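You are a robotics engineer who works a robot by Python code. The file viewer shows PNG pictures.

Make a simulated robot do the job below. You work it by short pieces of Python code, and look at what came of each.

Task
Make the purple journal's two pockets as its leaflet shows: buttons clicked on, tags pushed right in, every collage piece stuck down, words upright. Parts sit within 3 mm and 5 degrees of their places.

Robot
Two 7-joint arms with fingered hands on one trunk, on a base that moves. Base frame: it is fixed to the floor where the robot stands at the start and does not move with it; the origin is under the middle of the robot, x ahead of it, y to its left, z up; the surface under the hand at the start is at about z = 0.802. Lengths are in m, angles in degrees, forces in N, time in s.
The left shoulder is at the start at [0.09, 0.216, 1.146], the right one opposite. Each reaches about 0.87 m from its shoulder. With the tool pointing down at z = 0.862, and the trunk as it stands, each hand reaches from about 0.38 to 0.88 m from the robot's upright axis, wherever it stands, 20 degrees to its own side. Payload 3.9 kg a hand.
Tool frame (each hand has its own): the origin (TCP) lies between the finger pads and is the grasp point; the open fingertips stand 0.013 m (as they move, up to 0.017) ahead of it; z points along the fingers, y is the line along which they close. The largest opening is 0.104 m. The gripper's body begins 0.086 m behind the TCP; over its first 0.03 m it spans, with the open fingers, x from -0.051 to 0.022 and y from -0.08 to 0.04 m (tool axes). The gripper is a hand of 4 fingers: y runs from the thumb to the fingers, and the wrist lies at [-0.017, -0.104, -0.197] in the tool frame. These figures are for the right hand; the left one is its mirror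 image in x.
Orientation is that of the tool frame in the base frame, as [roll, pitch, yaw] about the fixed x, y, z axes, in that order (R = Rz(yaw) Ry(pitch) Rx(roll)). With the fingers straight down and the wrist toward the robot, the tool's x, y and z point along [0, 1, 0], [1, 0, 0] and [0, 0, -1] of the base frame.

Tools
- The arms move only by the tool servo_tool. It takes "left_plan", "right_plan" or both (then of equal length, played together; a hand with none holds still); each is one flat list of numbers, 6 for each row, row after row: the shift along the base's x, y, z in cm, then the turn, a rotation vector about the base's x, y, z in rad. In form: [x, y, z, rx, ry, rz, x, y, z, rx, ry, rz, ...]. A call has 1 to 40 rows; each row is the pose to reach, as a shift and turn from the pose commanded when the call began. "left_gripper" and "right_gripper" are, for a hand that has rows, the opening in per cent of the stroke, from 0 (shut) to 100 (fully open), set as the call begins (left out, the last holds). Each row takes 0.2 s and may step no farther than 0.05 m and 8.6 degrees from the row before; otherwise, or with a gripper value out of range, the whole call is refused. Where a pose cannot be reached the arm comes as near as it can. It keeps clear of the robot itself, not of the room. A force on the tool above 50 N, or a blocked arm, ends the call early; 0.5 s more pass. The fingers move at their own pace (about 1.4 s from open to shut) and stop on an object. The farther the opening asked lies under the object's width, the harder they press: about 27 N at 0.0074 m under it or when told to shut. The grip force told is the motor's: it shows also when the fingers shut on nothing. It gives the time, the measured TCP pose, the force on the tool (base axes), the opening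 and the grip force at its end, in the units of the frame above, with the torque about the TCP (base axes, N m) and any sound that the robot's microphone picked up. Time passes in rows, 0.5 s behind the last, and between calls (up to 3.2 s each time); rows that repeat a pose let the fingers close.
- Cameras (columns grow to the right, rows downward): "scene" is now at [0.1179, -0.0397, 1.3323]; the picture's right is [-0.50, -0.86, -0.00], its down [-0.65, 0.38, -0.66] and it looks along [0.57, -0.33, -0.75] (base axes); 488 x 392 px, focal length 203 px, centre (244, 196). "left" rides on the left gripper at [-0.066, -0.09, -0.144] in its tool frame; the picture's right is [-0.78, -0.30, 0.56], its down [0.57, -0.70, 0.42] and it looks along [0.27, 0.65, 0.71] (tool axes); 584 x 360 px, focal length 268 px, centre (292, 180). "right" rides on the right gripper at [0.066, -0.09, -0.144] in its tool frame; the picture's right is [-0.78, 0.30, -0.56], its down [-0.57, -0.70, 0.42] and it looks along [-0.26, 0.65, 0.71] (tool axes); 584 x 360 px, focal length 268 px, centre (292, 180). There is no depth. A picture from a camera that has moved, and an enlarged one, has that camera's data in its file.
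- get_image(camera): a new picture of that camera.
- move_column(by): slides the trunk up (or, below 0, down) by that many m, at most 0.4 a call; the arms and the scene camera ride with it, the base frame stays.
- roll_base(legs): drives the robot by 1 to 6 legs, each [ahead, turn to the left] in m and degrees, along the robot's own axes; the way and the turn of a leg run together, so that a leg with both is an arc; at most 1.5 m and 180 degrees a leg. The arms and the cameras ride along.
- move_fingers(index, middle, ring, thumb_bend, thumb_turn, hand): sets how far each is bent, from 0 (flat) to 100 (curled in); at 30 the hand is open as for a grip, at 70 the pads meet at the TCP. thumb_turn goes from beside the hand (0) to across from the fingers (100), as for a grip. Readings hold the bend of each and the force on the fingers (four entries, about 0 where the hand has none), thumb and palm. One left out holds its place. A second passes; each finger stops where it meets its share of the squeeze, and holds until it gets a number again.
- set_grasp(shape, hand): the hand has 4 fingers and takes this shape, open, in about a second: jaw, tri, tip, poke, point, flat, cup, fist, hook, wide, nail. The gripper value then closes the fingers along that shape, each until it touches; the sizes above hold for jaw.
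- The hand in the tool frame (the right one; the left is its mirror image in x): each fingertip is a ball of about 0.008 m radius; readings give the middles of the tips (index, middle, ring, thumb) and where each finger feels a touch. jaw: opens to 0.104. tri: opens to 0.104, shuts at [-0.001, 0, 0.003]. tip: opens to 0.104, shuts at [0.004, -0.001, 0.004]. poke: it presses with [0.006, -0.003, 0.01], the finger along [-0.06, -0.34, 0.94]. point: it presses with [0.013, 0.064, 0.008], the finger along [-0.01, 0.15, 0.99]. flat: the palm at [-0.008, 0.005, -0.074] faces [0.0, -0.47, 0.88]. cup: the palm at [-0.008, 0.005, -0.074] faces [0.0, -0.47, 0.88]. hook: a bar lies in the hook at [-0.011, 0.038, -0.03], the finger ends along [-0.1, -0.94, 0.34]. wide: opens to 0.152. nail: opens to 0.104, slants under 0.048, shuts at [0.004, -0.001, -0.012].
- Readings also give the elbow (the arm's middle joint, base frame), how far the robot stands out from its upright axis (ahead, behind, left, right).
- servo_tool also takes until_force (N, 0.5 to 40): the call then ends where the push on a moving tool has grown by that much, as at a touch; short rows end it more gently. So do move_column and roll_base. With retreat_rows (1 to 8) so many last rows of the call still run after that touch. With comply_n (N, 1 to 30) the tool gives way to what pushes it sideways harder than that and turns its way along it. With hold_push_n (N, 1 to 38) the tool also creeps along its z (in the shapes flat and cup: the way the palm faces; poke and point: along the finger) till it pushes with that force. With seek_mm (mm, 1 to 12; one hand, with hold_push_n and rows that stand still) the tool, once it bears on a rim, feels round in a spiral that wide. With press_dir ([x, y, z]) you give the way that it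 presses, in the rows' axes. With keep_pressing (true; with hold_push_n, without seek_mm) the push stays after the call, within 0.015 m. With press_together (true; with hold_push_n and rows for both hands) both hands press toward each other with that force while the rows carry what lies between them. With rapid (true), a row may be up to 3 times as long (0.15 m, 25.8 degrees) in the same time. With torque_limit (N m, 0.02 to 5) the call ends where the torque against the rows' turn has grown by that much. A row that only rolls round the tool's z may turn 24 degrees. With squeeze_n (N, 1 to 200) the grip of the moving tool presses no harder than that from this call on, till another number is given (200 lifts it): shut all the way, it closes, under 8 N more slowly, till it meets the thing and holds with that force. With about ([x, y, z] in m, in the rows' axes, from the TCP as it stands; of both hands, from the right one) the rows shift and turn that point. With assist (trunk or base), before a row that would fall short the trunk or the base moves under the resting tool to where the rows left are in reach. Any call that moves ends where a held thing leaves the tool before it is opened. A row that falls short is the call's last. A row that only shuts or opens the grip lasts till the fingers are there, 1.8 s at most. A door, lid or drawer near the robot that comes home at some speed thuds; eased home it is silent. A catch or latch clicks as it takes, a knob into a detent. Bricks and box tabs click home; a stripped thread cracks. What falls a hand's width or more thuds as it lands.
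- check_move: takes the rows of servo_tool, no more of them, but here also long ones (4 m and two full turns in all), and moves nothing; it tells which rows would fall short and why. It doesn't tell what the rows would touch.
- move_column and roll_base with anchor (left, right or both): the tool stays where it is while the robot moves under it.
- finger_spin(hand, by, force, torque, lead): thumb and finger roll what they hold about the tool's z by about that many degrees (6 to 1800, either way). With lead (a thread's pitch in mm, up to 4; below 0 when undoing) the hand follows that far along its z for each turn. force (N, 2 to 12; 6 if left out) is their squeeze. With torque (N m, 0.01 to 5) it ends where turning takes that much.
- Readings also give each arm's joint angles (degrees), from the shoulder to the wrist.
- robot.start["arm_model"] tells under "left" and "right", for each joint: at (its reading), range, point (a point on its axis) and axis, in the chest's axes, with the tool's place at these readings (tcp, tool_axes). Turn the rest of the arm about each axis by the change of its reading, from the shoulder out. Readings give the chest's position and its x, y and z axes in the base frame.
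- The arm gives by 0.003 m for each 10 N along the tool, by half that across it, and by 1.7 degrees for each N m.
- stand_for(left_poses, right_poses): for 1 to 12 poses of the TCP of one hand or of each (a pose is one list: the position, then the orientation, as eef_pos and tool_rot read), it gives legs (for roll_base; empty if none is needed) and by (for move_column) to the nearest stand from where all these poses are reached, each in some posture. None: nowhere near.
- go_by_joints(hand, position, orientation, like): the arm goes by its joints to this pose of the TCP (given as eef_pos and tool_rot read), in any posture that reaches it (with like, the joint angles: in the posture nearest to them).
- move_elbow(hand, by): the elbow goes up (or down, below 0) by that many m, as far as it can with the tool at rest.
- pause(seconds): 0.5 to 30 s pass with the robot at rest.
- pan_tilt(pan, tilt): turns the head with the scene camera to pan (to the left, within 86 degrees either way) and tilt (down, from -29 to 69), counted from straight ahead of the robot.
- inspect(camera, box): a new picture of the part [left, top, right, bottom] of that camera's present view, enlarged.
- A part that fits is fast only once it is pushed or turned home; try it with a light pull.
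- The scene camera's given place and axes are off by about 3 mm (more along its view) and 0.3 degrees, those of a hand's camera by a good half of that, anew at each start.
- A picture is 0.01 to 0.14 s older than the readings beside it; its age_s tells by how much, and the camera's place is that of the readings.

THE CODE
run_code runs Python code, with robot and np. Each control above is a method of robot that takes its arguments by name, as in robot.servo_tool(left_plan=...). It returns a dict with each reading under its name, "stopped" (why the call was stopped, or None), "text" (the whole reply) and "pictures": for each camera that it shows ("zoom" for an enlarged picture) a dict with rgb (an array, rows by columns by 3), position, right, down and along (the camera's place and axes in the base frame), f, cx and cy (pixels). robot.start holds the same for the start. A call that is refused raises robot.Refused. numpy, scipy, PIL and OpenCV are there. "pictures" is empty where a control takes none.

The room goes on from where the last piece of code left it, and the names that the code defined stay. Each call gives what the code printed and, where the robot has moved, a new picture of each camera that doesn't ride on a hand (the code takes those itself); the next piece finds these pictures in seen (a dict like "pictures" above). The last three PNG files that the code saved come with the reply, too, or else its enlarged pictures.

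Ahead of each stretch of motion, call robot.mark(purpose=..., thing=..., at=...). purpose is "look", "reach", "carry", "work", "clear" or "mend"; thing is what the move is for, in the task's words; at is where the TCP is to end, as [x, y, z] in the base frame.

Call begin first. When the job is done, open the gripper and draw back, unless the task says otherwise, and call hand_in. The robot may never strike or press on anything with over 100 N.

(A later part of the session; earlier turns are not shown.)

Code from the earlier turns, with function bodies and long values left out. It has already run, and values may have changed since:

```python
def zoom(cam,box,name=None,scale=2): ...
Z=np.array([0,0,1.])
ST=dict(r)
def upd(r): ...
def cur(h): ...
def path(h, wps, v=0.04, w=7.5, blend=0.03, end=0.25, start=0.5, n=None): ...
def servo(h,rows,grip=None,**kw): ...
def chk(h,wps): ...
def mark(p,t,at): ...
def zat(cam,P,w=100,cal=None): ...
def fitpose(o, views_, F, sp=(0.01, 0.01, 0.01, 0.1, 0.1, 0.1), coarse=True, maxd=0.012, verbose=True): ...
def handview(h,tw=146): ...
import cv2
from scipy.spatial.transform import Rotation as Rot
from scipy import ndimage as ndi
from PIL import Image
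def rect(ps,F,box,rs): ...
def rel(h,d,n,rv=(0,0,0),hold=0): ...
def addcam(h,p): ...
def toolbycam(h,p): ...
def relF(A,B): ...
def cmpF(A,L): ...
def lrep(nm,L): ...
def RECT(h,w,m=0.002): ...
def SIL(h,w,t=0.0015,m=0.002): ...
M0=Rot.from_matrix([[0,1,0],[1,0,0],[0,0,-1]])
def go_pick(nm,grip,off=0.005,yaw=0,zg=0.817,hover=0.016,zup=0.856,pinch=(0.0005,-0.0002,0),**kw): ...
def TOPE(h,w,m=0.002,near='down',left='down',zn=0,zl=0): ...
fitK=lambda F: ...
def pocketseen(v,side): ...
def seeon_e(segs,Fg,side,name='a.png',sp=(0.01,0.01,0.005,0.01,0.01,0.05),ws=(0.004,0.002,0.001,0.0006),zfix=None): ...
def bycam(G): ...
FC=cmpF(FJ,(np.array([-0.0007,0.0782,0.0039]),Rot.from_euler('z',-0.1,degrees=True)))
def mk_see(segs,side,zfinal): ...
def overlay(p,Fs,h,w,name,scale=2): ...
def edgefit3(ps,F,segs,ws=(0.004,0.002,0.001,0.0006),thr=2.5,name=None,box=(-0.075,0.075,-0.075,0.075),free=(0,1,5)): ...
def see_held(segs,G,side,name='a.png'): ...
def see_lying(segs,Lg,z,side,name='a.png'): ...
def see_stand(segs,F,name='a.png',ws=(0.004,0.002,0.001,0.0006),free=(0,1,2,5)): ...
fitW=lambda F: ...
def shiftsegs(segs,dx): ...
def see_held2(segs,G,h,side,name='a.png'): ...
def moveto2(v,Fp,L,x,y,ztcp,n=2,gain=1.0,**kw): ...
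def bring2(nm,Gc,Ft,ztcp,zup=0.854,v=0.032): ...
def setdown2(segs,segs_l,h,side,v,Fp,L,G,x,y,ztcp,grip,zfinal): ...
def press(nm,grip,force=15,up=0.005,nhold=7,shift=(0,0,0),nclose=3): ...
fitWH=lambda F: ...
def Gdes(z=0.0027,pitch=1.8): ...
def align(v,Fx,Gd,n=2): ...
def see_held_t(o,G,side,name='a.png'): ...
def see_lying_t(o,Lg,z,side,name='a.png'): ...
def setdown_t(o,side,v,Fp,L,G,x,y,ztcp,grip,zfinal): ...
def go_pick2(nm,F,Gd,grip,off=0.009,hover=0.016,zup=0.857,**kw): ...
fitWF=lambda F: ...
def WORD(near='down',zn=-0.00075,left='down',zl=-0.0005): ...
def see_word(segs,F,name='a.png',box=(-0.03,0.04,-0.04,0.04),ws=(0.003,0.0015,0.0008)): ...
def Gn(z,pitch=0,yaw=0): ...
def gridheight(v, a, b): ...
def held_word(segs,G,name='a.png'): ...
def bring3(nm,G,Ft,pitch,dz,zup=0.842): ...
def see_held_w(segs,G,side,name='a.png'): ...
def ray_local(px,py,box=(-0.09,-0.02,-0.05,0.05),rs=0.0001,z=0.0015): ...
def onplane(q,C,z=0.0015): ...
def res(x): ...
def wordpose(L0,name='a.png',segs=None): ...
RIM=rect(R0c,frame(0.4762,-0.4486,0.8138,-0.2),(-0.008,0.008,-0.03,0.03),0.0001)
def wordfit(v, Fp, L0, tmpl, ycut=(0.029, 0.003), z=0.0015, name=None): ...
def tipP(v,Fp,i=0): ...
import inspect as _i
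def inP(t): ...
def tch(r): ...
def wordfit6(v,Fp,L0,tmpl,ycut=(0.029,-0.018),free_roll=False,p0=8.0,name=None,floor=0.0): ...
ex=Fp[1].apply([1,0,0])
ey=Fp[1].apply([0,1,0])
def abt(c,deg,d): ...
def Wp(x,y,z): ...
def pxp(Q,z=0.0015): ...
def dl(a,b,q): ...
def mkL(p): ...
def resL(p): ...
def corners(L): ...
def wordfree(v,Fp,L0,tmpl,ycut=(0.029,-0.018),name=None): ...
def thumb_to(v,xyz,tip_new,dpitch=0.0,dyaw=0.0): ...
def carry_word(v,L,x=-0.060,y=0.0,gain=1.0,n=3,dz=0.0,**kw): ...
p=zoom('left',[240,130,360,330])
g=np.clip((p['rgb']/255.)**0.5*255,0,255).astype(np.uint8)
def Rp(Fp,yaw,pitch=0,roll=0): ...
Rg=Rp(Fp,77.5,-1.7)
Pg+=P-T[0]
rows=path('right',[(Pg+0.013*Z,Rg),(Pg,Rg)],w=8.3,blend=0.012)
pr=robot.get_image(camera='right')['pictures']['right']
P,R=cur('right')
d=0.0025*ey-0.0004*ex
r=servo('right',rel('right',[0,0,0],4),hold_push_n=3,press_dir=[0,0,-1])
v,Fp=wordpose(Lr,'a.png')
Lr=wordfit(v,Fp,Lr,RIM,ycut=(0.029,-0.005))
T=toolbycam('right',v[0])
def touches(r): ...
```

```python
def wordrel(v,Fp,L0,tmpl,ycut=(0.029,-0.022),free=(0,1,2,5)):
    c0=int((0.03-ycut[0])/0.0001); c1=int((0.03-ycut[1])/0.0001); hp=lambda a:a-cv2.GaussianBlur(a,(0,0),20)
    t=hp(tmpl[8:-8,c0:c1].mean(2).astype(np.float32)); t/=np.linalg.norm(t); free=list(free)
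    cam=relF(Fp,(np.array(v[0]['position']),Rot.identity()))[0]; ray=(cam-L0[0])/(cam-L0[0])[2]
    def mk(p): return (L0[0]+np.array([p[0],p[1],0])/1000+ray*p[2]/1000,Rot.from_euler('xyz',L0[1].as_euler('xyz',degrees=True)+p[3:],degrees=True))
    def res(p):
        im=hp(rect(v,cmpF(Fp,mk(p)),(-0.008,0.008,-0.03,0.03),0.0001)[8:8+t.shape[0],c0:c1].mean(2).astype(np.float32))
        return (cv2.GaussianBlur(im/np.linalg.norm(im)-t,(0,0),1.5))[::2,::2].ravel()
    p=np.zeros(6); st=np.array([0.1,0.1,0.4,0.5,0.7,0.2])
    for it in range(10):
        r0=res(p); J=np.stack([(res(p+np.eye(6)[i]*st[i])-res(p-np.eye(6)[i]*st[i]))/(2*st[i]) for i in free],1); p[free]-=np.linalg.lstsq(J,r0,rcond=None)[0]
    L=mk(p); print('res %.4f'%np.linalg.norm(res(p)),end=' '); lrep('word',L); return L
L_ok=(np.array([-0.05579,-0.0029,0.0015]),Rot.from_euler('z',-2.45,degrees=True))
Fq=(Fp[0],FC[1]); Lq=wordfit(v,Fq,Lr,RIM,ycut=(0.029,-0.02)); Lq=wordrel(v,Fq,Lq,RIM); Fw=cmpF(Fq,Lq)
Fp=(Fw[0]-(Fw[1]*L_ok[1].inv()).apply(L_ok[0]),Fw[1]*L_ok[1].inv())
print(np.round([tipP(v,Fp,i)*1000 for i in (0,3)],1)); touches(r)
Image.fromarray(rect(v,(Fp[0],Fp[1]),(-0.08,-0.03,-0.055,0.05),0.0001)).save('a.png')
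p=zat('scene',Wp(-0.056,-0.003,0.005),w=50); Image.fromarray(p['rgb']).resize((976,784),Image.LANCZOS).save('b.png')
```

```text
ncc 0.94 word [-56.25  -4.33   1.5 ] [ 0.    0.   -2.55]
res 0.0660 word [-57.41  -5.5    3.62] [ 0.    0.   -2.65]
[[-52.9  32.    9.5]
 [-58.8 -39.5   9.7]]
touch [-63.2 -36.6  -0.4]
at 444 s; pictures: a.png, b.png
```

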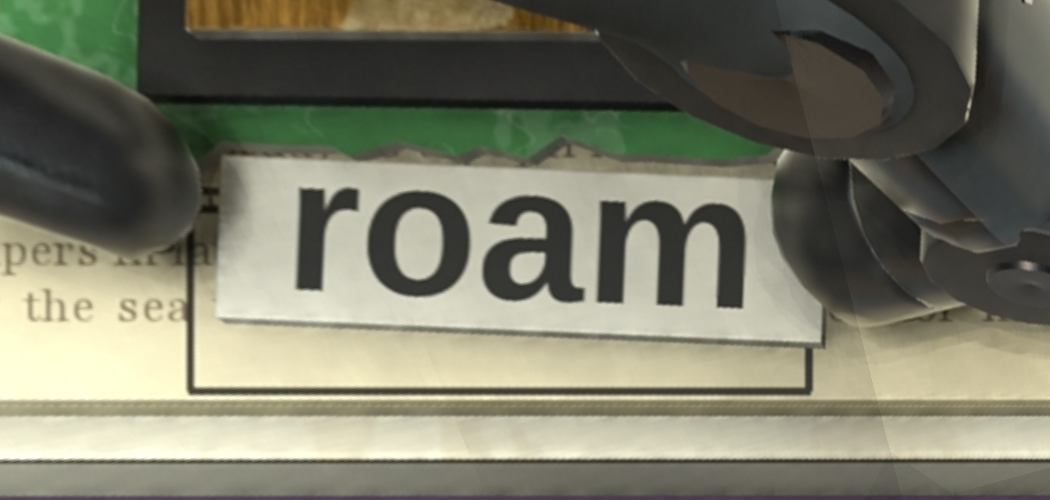

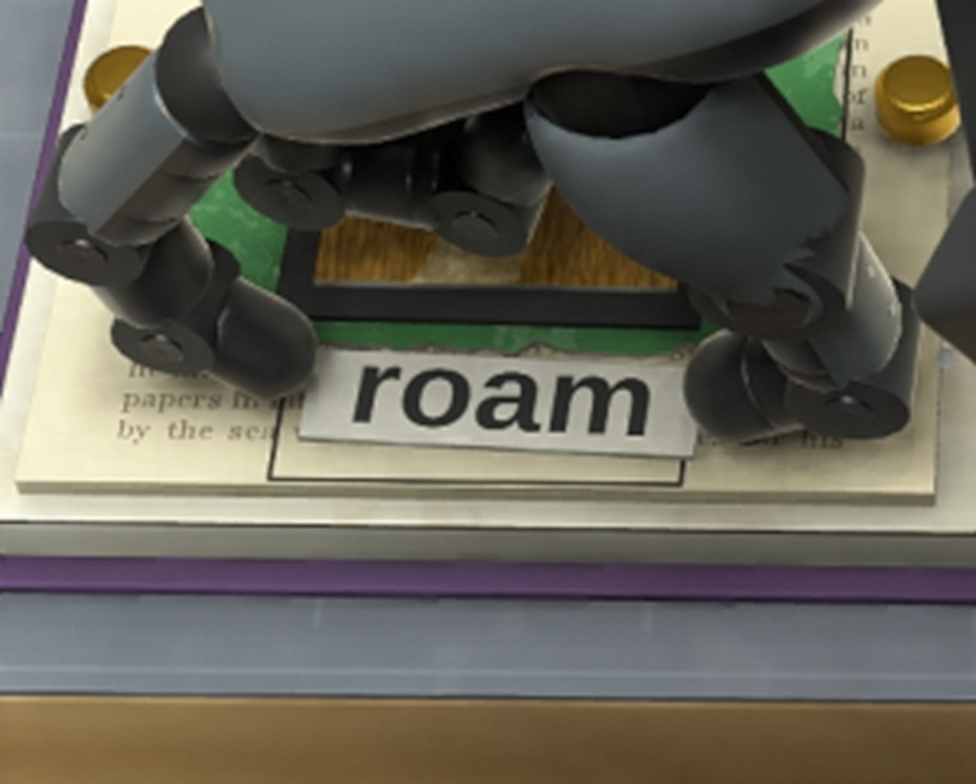

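```python
P,R=cur('right'); ax=R.apply([1,0,0]); c=R.apply([0.005,-0.035,0.002]); mark('mend','roam',P-0.001*Z)
def abt2(c,rv,d=np.zeros(3)): return np.r_[(c-Rot.from_rotvec(rv).apply(c)+d)*100,rv]
rv=np.radians(0.9)*ax; print('index dz',np.round((Rot.from_rotvec(rv).apply(R.apply([0.01,0.07,0]))-R.apply([0.01,0.07,0]))*1000,2))
r=servo('right',np.array([abt2(c,rv,0.0004*ey)]*5),hold_push_n=9,press_dir=[0,0,-1]); tch(r)
def wordref(L_ok=L_ok):
    global v,Fp,T
    v=handview('right'); addcam('right',v[0]); T=toolbycam('right',v[0]); return v
v=wordref(); touches(r)
```

```text
index dz [ 0.    0.01 -1.1 ]
right t 445.4 abz [ 411.8 -135.8  822. ] tilt [-0.3  0.3] yaw 77.2 F [-0.4 -2.4  8.8] gap 0.056 grip 0.1 ff [0.8, 0.0, 0.1, 0.0, 7.8, 0.0] stopped None
   tips [[9.9, 35.4, -5.8], [-10.4, -3.0, -46.2], [-30.4, -6.8, -53.8], [0.3, -37.0, -7.9]] bend [54.0, 93.0, 95.0, 40.0, 100.0] q [72, 44, -84, 116, 65, -41, 16] elbow [ 0.3  -0.57  1.09]
   | right joints allow a turn about the tool's z of: [150.0, -180.0]
['right_mean force: [-0.69, -2.06, 8.53]', 'right_touch: [[0.0139, 0.033, 0.0035], -, -, [0.0056, -0.0357, 0.0022]]']
touch [-57.6  32.   -2.1]
touch [-63.9 -36.9  -1.2]
at 445 s; pictures: scene, 3780_zoom.png, 3781_zoom.png, 3782_zoom.png
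```

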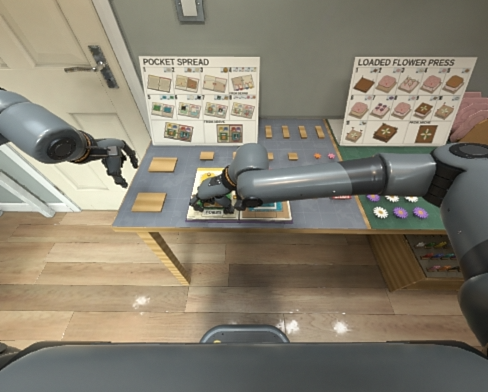

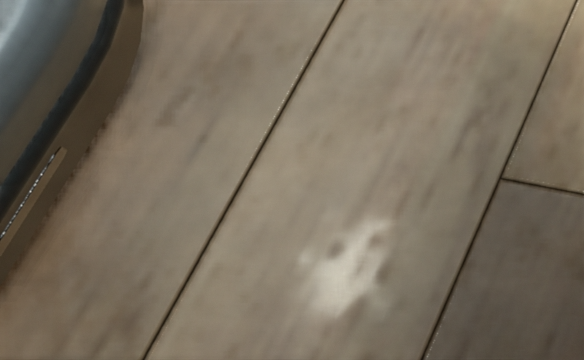

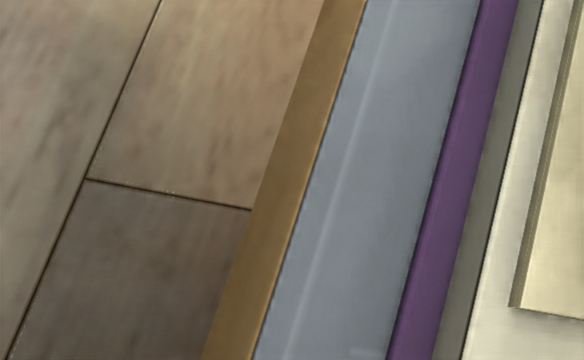

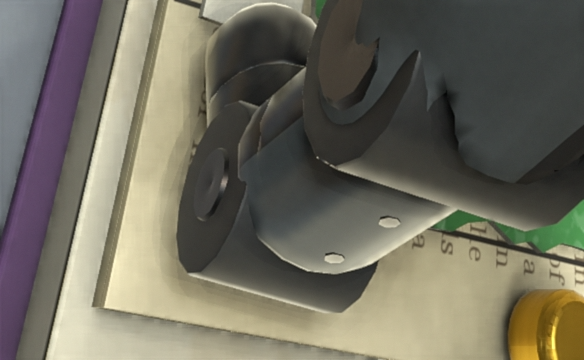

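```python
P,R=cur('right'); c=R.apply([0.005,-0.002,0.002]); mark('mend','roam',P-0.003*Z)
rv=np.radians(1.4)*ax
r=servo('right',np.array([abt2(c,rv,-0.001*Z)]*5),hold_push_n=9,press_dir=[0,0,-1],grip=50.5,squeeze_n=10); tch(r)
v=wordref(); touches(r)
def headview(name='b.png',w=50,at=(-0.058,-0.003,0.005)):
    p=zat('scene',Wp(*at),w=w); Image.fromarray(p['rgb']).resize((976,784),Image.LANCZOS).save(name); return p
ph=headview(); Image.fromarray(rect(v,(Fp[0],Fp[1]),(-0.08,-0.03,-0.055,0.05),0.0001)).save('a.png')
```

```text
right t 446.9 abz [ 412.  -134.6  819.9] tilt [ 0.6 -0.2] yaw 77.2 F [-1.1 -0.3  7.8] gap 0.0539 grip 4.8 ff [7.7, 0.1, 0.0, 0.0, 6.9, 0.1] stopped None
   tips [[10.3, 31.7, -8.6], [-11.0, -2.5, -57.3], [-30.0, -5.3, -63.0], [0.1, -34.4, -9.2]] bend [58.0, 100.0, 100.0, 40.0, 100.0] q [72, 44, -84, 115, 66, -42, 15] elbow [ 0.31 -0.57  1.09]
   | right joints allow a turn about the tool's z of: [150.0, -180.0]
['right_mean force: [-0.85, -0.56, 8.0]', 'right_touch: [[0.0102, 0.0292, 0.0001], -, -, [0.0051, -0.0322, 0.0009]]']
touch [-53.8  27.9  -0.8]
touch [-61.7 -33.2  -1. ]
at 447 s; pictures: scene, b.png, a.png
```

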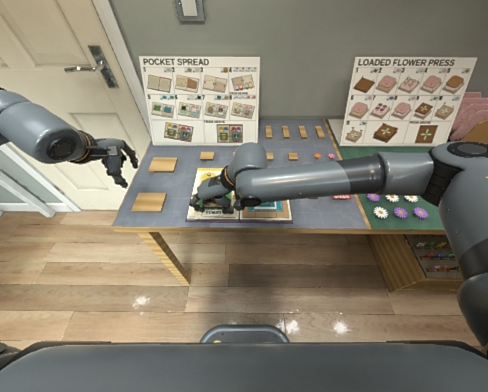

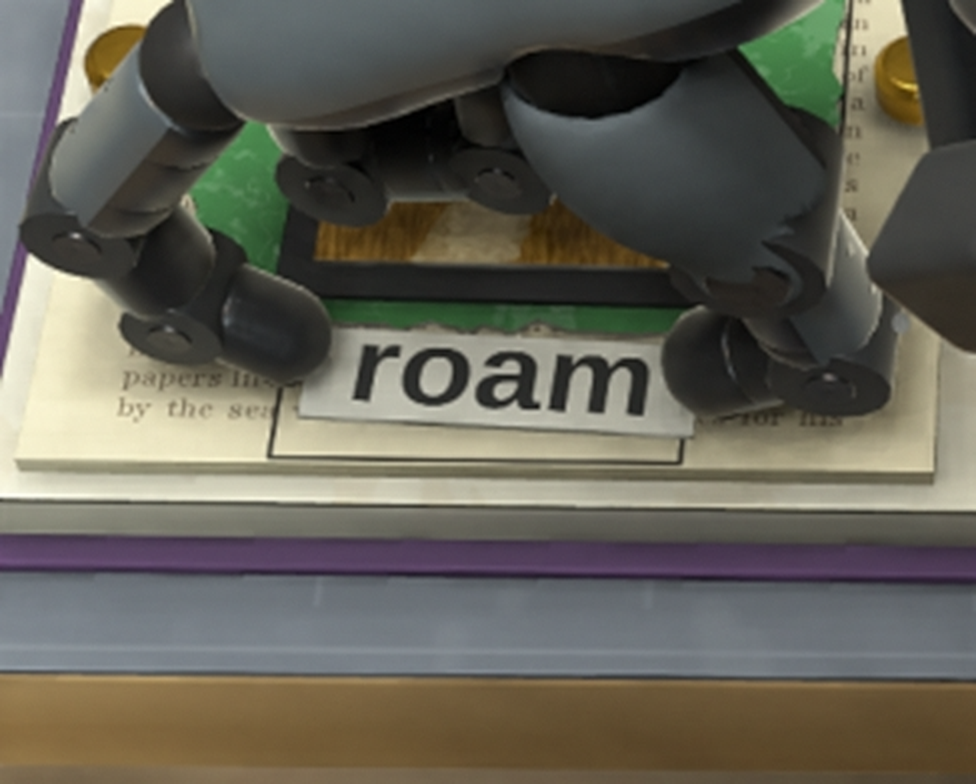

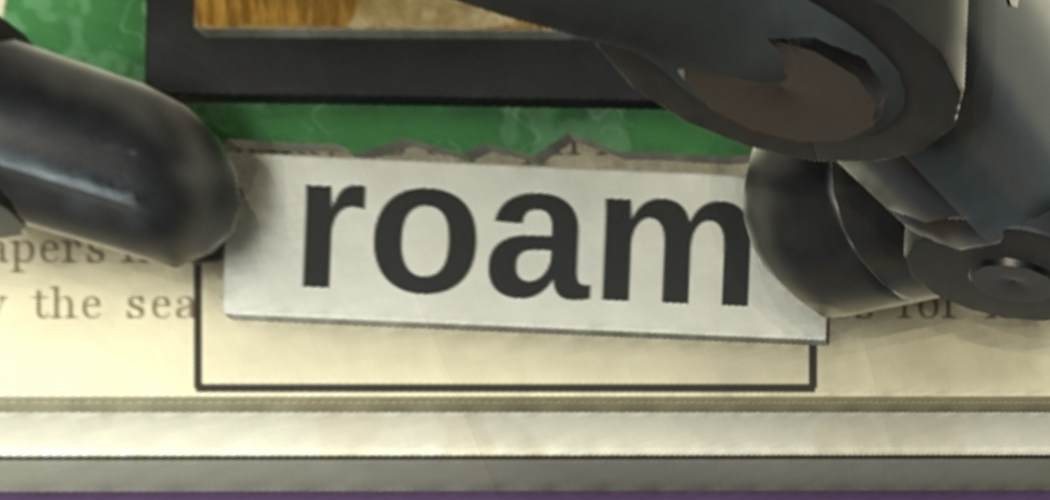

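```python
P,R=cur('right'); mark('mend','roam',P-0.002*ex)
r=servo('right',np.array([np.r_[0.18*Z,0,0,0],np.r_[0.18*Z-0.1*ex,0,0,0]]+[np.r_[0.18*Z-0.2*ex,0,0,0]]*2),until_force=None) if False else servo('right',np.array([np.r_[0.18*Z,0,0,0],np.r_[0.18*Z-0.1*ex,0,0,0]]+[np.r_[0.18*Z-0.2*ex,0,0,0]]*2)); tch(r)
v=wordref(); touches(r); ph=headview(); Image.fromarray(rect(v,(Fp[0],Fp[1]),(-0.08,-0.03,-0.055,0.05),0.0001)).save('a.png')
```

```text
right t 448.3 abz [ 410.4 -136.1  820.6] tilt [ 0.4 -0.3] yaw 77.1 F [1.3 0.7 3.3] gap 0.0534 grip 2.8 ff [6.0, 0.1, 0.1, 0.0, 2.1, 0.0] stopped None
   tips [[9.7, 32.0, -7.4], [-10.4, -3.4, -54.1], [-30.0, -6.9, -61.4], [-0.5, -34.3, -8.9]] bend [58.0, 99.0, 100.0, 40.0, 100.0] q [72, 44, -84, 116, 66, -42, 16] elbow [ 0.3  -0.57  1.09]
   | right joints allow a turn about the tool's z of: [150.0, -180.0]
['right_touch: [[0.0111, 0.0289, -0.0006], -, -, [0.0056, -0.0311, -0.0005]]']
touch [-56.9  28.6  -1. ]
touch [-64.4 -31.2  -0.5]
at 448 s; pictures: scene, b.png, a.png
```

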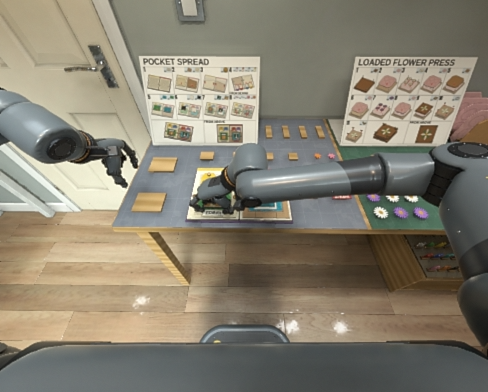

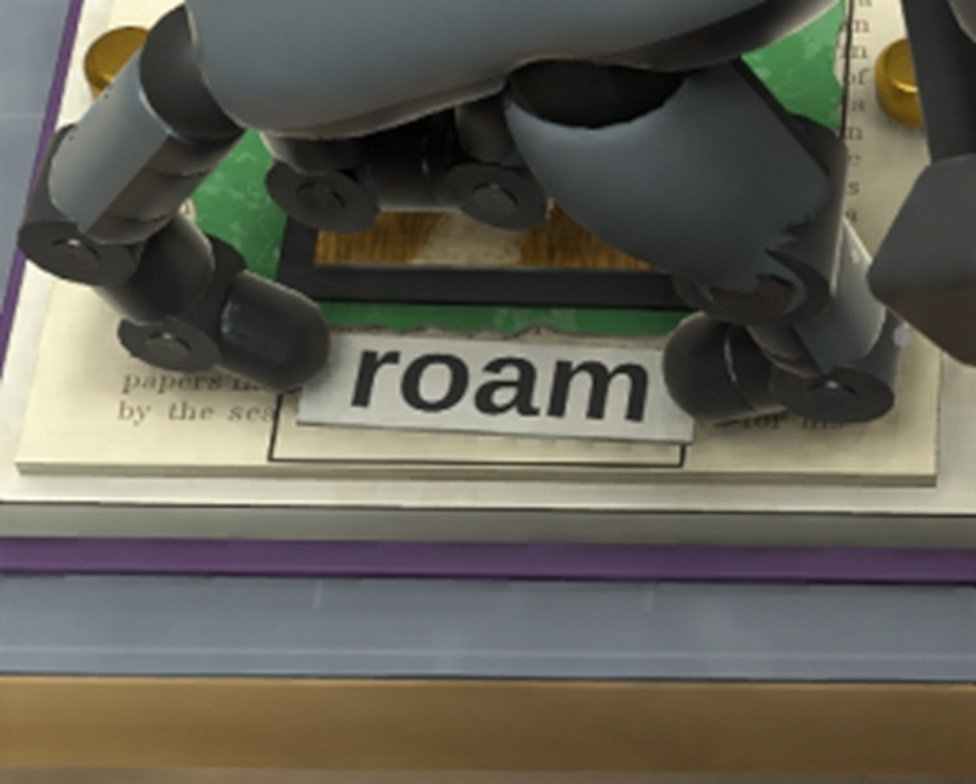

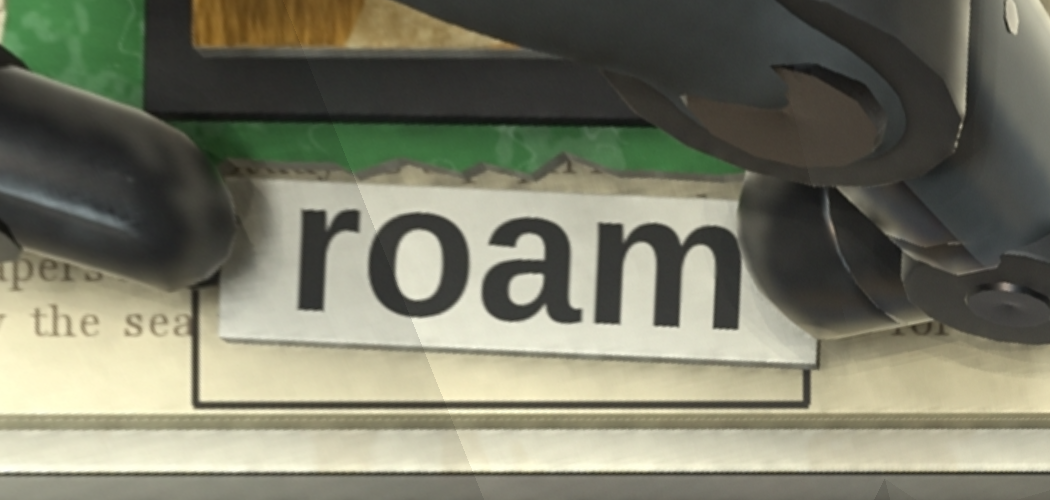

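```python
def boxreg(v,Fp,xs=(-0.0680,-0.0668),ys=(-0.028,0.028),it=3,show=False):
    # pocket frame from the word's printed box: near line and the two side lines
    rs=0.00005; cam=np.array(v[0]['position'])
    for k in range(it):
        box=(-0.073,-0.064,-0.035,0.035); im=rect(v,Fp,box,rs).astype(float).mean(2); X=box[1]-(np.arange(im.shape[0])+0.5)*rs; Y=box[3]-(np.arange(im.shape[1])+0.5)*rs
        def dark(pr,C,c0,w=0.0022):
            g=ndi.gaussian_filter1d(pr,5,order=2); m=np.where(abs(C-c0)<w)[0]; j=m[np.argmax(g[m])]; return C[j]+(C[1]-C[0])*0.5*(g[j-1]-g[j+1])/(g[j-1]-2*g[j]+g[j+1])
        yy=np.linspace(ys[0],ys[1],15); xx=np.array([dark(im[:,abs(Y-y)<0.0015].mean(1),X,-0.069,0.0022 if k==0 else 0.0006) for y in yy]); a,b=np.polyfit(yy,xx,1)
        for _ in range(2):
            ok=abs(xx-(a*yy+b))<0.0002; a,b=np.polyfit(yy[ok],xx[ok],1)
        sd=[]
        for y0 in (0.031,-0.031):
            o=a*y0+b+0.069; sd.append(dark(im[(X>xs[0]+o)&(X<xs[1]+o)].mean(0),Y,y0,0.002 if k==0 else 0.0007))
        s=(sd[0]-sd[1])/BOXW; ym=(sd[0]+sd[1])/2; Pm=Fp[0]+Fp[1].apply([a*ym+b,ym,0]); Pm=cam+(Pm-cam)/s
        Rn=Fp[1]*Rot.from_euler('z',-np.arctan(a)); Fp=(Pm-Rn.apply([-0.069,0,0]),Rn)
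        if show: print(np.round([a*57.3,b*1000,sd[0]*1000,sd[1]*1000],2))
    return Fp
# the box as seen in an early clear view
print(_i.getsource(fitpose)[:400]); BOXW=0.0618
Fq=boxreg(v,(Fp[0]-0.0015*ex,Fp[1]),show=True); Lq=wordfit(v,Fq,Lr,RIM,ycut=(0.025,-0.018)); Lf=wordrel(v,Fq,Lq,RIM,ycut=(0.025,-0.018),free=range(6)); corners(Lf)
Image.fromarray(rect(v,Fq,(-0.08,-0.03,-0.055,0.05),0.0001)).save('a.png')
print(np.round([tipP(v,Fq,i)*1000 for i in (0,3)],1))
```

```text
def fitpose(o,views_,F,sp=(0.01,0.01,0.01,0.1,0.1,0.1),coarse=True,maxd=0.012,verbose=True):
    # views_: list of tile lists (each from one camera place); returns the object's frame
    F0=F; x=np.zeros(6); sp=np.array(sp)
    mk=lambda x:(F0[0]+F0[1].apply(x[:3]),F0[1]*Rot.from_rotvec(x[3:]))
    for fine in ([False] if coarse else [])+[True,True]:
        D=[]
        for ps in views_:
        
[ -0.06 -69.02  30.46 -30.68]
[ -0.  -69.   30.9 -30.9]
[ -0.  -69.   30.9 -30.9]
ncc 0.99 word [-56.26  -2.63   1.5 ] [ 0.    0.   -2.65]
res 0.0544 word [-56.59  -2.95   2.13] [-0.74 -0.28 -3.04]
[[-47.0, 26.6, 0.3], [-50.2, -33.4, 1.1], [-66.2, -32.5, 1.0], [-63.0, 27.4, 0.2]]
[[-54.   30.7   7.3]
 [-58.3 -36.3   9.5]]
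at 448 s; pictures: a.png
```

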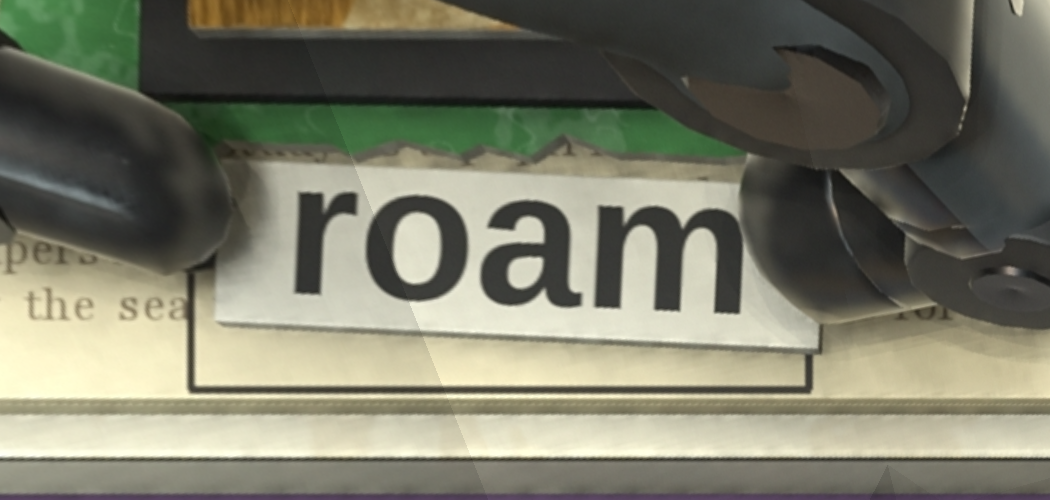

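```python
Fp=Fq; T=toolbycam('right',v[0]); P,R=cur('right'); yaw=Lf[1].as_euler('xyz')[2]; Rd=Rot.from_rotvec(-yaw*Z); C=Wp(*Lf[0]); Cn=Wp(-0.0598,0.0,Lf[0][2])
d=Cn+Rd.apply(T[0]-C)-T[0]; d[2]=0; print(np.round(d*1000,1)); mark('mend','roam',P+d)
rv=Rd.as_rotvec()
rows=np.array([np.r_[0.2*Z,0,0,0],np.r_[d*30+0.55*Z,rv*0.3],np.r_[d*75+0.9*Z,rv*0.75],np.r_[d*100+0.9*Z,rv]])
r=servo('right',rows); tch(r)
v=wordref(); ph=headview(); Image.fromarray(rect(v,(Fp[0],Fp[1]),(-0.08,-0.03,-0.055,0.05),0.0001)).save('a.png')
```

```text
[-2.7  3.7  0. ]
right t 449.6 abz [ 407.7 -132.6  827.2] tilt [ 0.7 -0.3] yaw 80.2 F [ 0.  -0.3  0.2] gap 0.0533 grip 2.5 ff [2.0, 0.1, 0.0, 0.1, 1.9, 0.0] stopped None
   tips [[9.7, 32.0, -7.4], [-10.8, -2.6, -52.5], [-30.0, -6.9, -61.4], [0.6, -33.3, -9.1]] bend [58.0, 98.0, 100.0, 40.0, 100.0] q [73, 44, -84, 116, 70, -42, 12] elbow [ 0.31 -0.57  1.09]
   | right joints allow a turn about the tool's z of: [150.0, -180.0]
['right_touch: [[0.0054, 0.0298, -0.0019], -, -, [0.0034, -0.0315, 0.0]]']
at 450 s; pictures: scene, b.png, a.png
```

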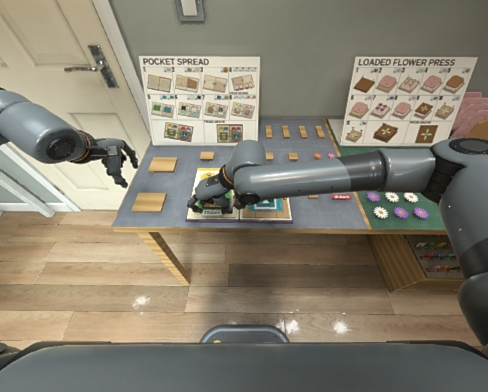

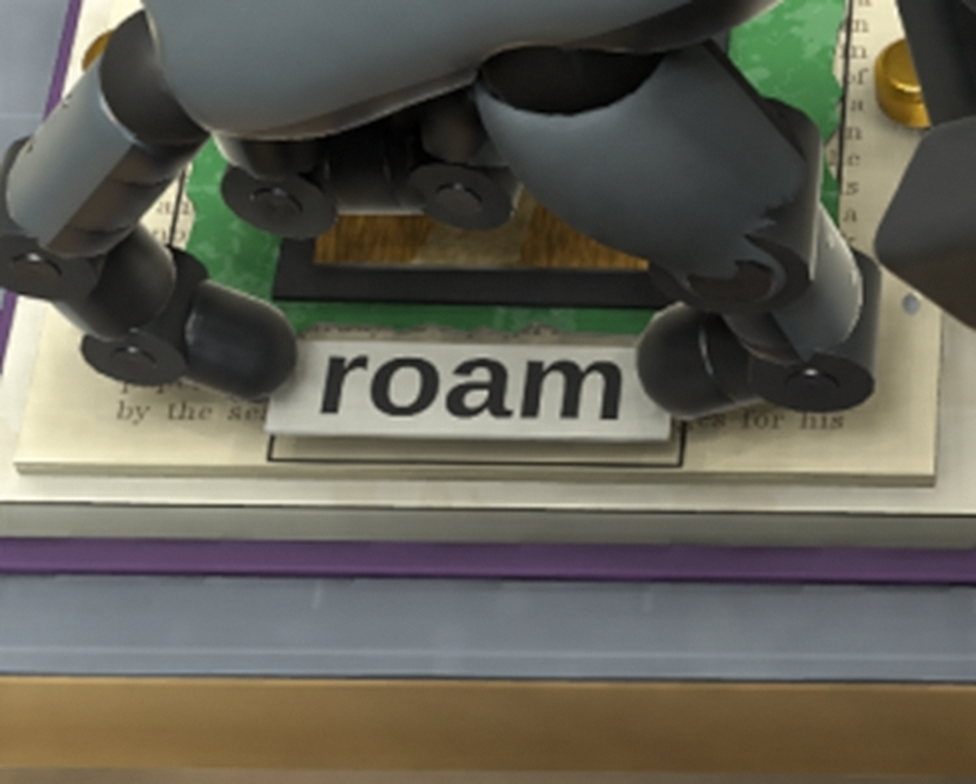

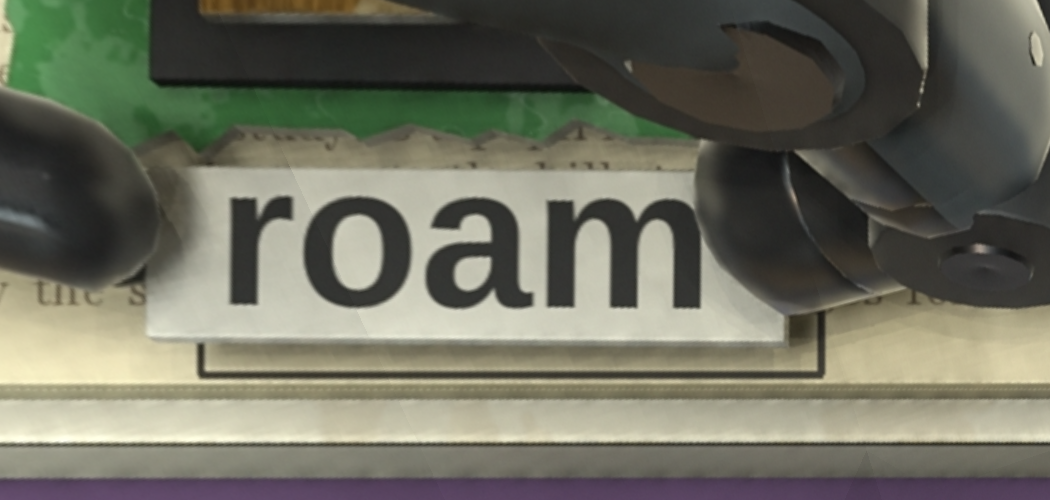

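```python
def heldword(v,Fp0,z,tmpl=None,ycut=(0.025,-0.018),xy=(-0.06,0.0)):
    tmpl=RIM if tmpl is None else tmpl
    Fq=boxreg(v,Fp0,show=False); Lq=wordfit(v,Fq,(np.array([xy[0],xy[1],z]),Rot.identity()),tmpl,ycut=ycut,z=z); Lf=wordrel(v,Fq,Lq,tmpl,ycut=ycut,free=range(6)); corners(Lf)
    Image.fromarray(rect(v,Fq,(-0.08,-0.03,-0.055,0.05),0.0001)).save('a.png'); print('tips',np.round([tipP(v,Fq,i)*1000 for i in (0,3)],1).tolist()); return Fq,Lf
Fp,Lf=heldword(v,(Fp[0]+0.0013*ex-0.001*ey,Fp[1]),0.0085)
```

```text
ncc 0.99 word [-61.3   0.1   8.5] [ 0.   0.  -0.5]
res 0.0512 word [-61.48  -0.12   8.9 ] [-0.37  0.02 -0.71]
[[-53.1, 29.8, 7.2], [-53.9, -30.2, 7.6], [-69.9, -30.0, 7.6], [-69.1, 30.0, 7.2]]
tips [[-60.3, 33.4, 13.9], [-61.9, -32.5, 16.5]]
at 450 s; pictures: a.png
```

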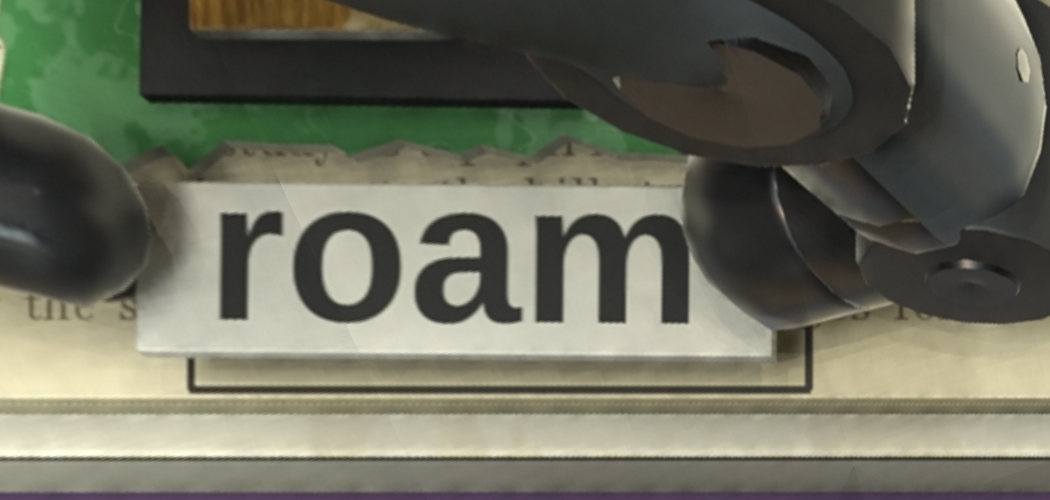

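```python
T=toolbycam('right',v[0]); P,R=cur('right'); ex=Fp[1].apply([1,0,0]); ey=Fp[1].apply([0,1,0]); yaw=Lf[1].as_euler('xyz')[2]; Rd=Rot.from_rotvec(-yaw*0.8*Z); C=Wp(*Lf[0]); Cn=Wp(-0.0598,0.0,Lf[0][2])
d=Cn+Rd.apply(T[0]-C)-T[0]; d[2]=0; rv=Rd.as_rotvec(); mark('mend','roam',P+d-0.0065*Z)
rows=np.array([np.r_[d*100-z_*Z,rv] for z_ in (0.25,0.48,0.6,0.68)])
r=servo('right',rows,until_force=2.0); tch(r)
v=wordref(); Fp,Lf=heldword(v,Fp,0.0025); ph=headview()
```

```text
right t 450.8 abz [ 408.2 -132.4  820.3] tilt [ 0.6 -0.3] yaw 80.7 F [-0.5  0.2 -0.1] gap 0.0529 grip 3.1 ff [3.0, 0.0, 0.0, 0.0, 2.0, 0.1] stopped None
   tips [[9.7, 32.0, -7.4], [-10.9, -2.6, -52.0], [-30.3, -5.9, -60.2], [0.3, -34.2, -10.2]] bend [58.0, 97.0, 99.0, 40.0, 100.0] q [73, 43, -84, 115, 70, -42, 11] elbow [ 0.3  -0.57  1.09]
   | right joints allow a turn about the tool's z of: [150.0, -180.0]
['right_touch: [[0.0074, 0.0302, 0.0005], -, -, [0.0032, -0.0307, -0.0005]]']
ncc 0.96 word [-59.4   0.3   2.5] [0.  0.  0.5]
res 0.0532 word [-59.38   0.31   2.49] [-1.3  -0.03 -0.16]
[[-51.3, 30.2, 0.3], [-51.5, -29.7, 1.7], [-67.5, -29.7, 1.7], [-67.3, 30.3, 0.3]]
tips [[-58.5, 33.7, 7.4], [-59.4, -33.1, 10.9]]
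at 451 s; pictures: scene, a.png, b.png
```

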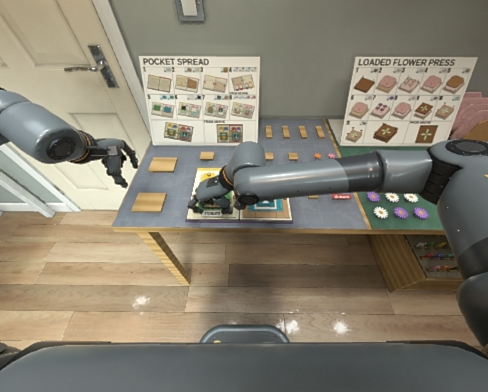

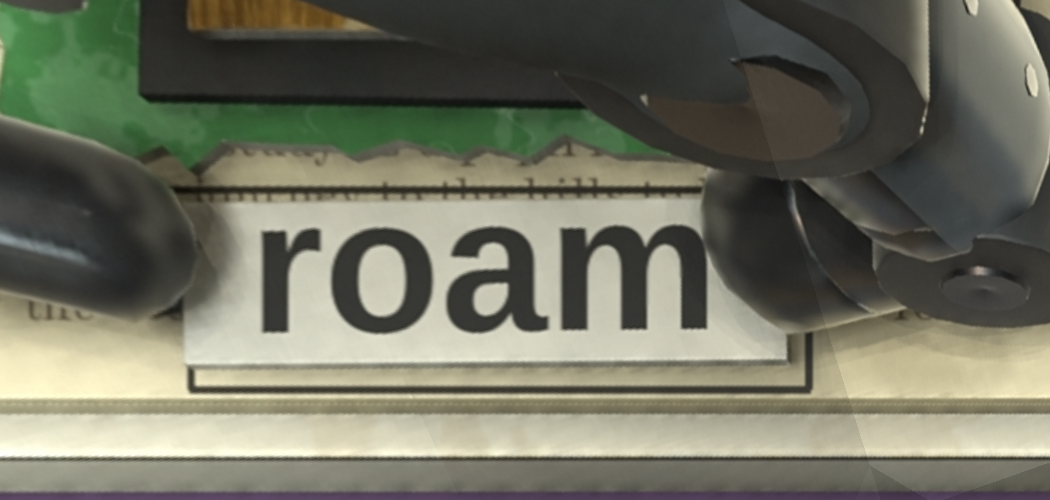

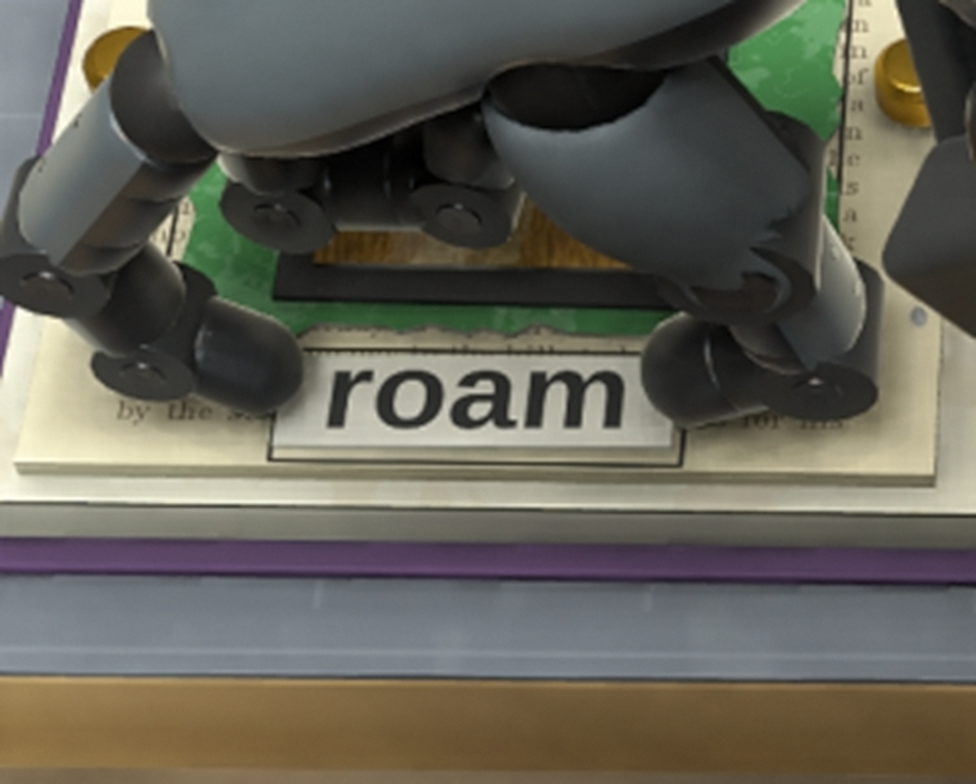

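```python
P,R=cur('right'); ax=R.apply([1,0,0]); c=R.apply([0.005,-0.002,0.0]); mark('clear','roam',P+0.003*Z)
r=servo('right',np.array([abt2(c,-np.radians(1.7)*ax,0.0028*Z)]*2),grip=56.5); tch(r)
v=wordref(); Fp,Lf=heldword(v,Fp,0.0015); ph=headview()
```

```text
right t 451.7 abz [ 408.1 -132.   824.2] tilt [-0.5  0.3] yaw 80.7 F [1.2 0.6 1.5] gap 0.0572 grip 0.1 ff [0.0, 0.0, 0.0, 0.0, 2.2, 0.0] stopped None
   tips [[10.7, 35.1, -5.0], [-10.6, -4.0, -50.1], [-29.6, -5.7, -58.2], [0.6, -36.8, -7.0]] bend [54.0, 95.0, 98.0, 40.0, 100.0] q [72, 44, -84, 115, 69, -41, 11] elbow [ 0.31 -0.57  1.09]
   | right joints allow a turn about the tool's z of: [150.0, -180.0]
['right_touch: [-, -, -, [0.0058, -0.0349, 0.0043]]']
ncc 0.99 word [-59.   -0.1   1.5] [ 0.   0.  -0.2]
res 0.0457 word [-59.1   -0.3    1.79] [-0.28 -0.21 -0.34]
[[-50.9, 29.6, 0.2], [-51.3, -30.3, 0.5], [-67.3, -30.3, 0.4], [-66.9, 29.7, 0.1]]
tips [[-58.7, 37.2, 9.0], [-59.7, -35.4, 10.2]]
at 452 s; pictures: scene, a.png, b.png
```

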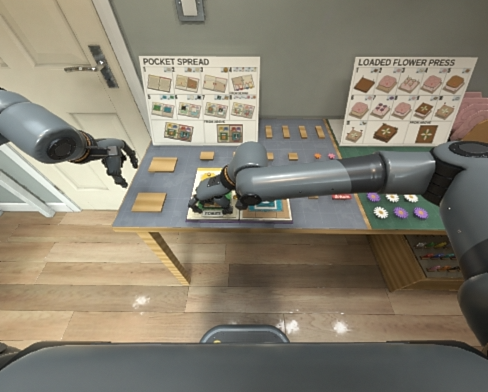

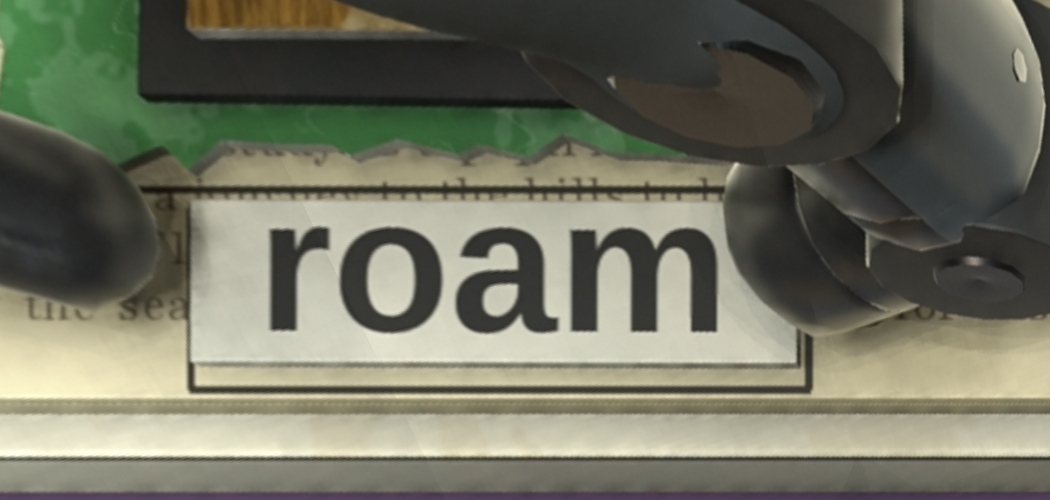

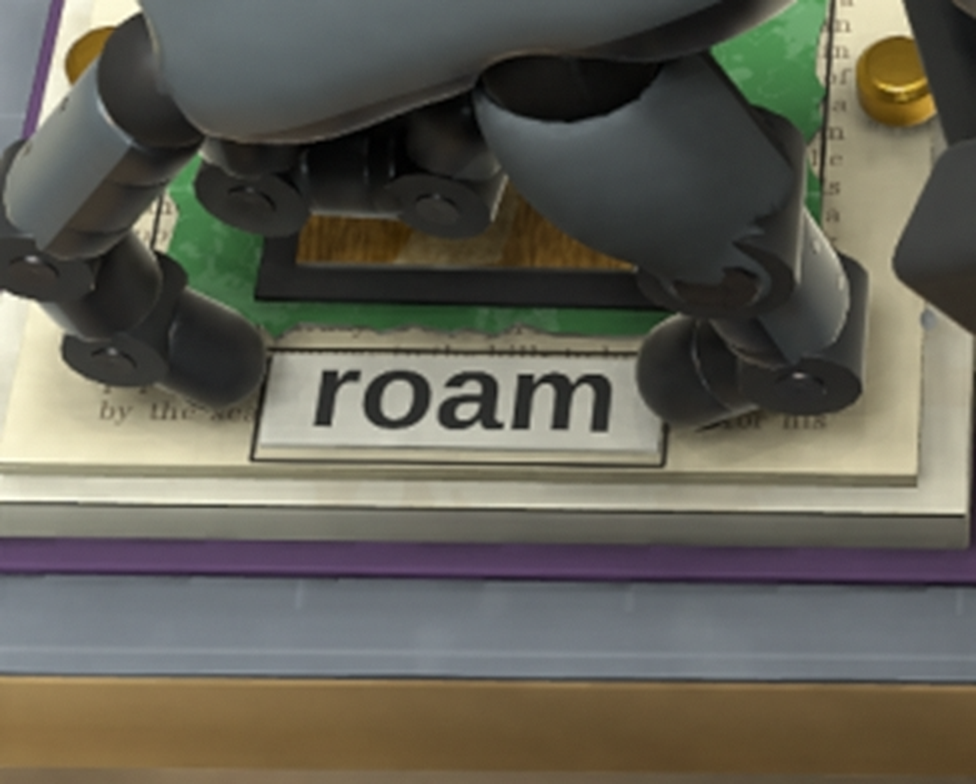

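```python
P,R=cur('right'); mark('work','roam',P+0.003*ex-0.004*Z)
servo('right',np.array([np.r_[0.4*Z,0,0,0]]))
r=servo('right',np.array([np.r_[0.1*ex,0,0,0],np.r_[0.25*ex-0.1*Z,0,0,0],np.r_[0.3*ex-0.4*Z,0,0,0],np.r_[0.3*ex-0.65*Z,0,0,0]]),grip=22,squeeze_n=200)
r=servo('right',rel('right',[0,0,0],8),hold_push_n=15,press_dir=[0,0,-1]); tch(r)
v=wordref(); ph=headview(); Image.fromarray(rect(v,(Fp[0],Fp[1]),(-0.08,-0.03,-0.055,0.05),0.0001)).save('a.png'); touches(r)
```

```text
right t 452.4 abz [ 408.8 -132.6  825.7] tilt [-0.4  0.4] yaw 80.6 F [-0.7  1.  -0.3] gap 0.0588 grip 0.0 ff [0.0, 0.1, 0.0, 0.0, 0.0, 0.0] stopped None
   tips [[10.3, 36.1, -4.7], [-11.1, -3.8, -47.5], [-29.5, -6.9, -55.2], [0.9, -37.8, -5.5]] bend [52.0, 94.0, 96.0, 40.0, 100.0] q [73, 44, -83, 116, 70, -41, 11] elbow [ 0.3  -0.57  1.1 ]
   | right joints allow a turn about the tool's z of: [150.0, -180.0]
right t 453.7 abz [ 412.4 -133.5  821.3] tilt [-0.4  0.4] yaw 80.7 F [-0.4  0.7  0.1] gap 0.025 grip 3.3 ff [0.0, 0.0, 0.0, 0.0, 0.1, 0.1] stopped None
   tips [[8.7, 16.5, -13.4], [-11.6, -3.8, -45.6], [-29.7, -6.5, -53.7], [1.0, -21.8, -13.3]] bend [72.0, 93.0, 95.0, 50.0, 100.0] q [72, 43, -84, 115, 70, -41, 10] elbow [ 0.31 -0.57  1.09]
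   | right joints allow a turn about the tool's z of: [150.0, -180.0]
right t 455.4 abz [ 410.9 -132.   817.2] tilt [-1.   0.5] yaw 80.7 F [ 1.6 -1.  15.1] gap 0.0225 grip 0.0 ff [6.3, 0.1, 0.0, 0.0, 8.8, 0.0] stopped None
   tips [[9.7, 18.7, -12.5], [-10.6, -3.3, -46.1], [-29.7, -6.5, -53.7], [0.3, -19.0, -13.6]] bend [72.0, 93.0, 95.0, 50.0, 100.0] q [72, 43, -84, 114, 69, -40, 10] elbow [ 0.3  -0.57  1.08]
   | right joints allow a turn about the tool's z of: [150.0, -180.0]
['right_mean force: [-0.22, -1.18, 12.03]', 'right_touch: [[0.0108, 0.0143, -0.0053], -, -, [0.0045, -0.016, -0.005]]']
touch [-58.5  17.9   1.4]
touch [-57.  -13.    0.6]
at 455 s; pictures: scene, b.png, a.png
```

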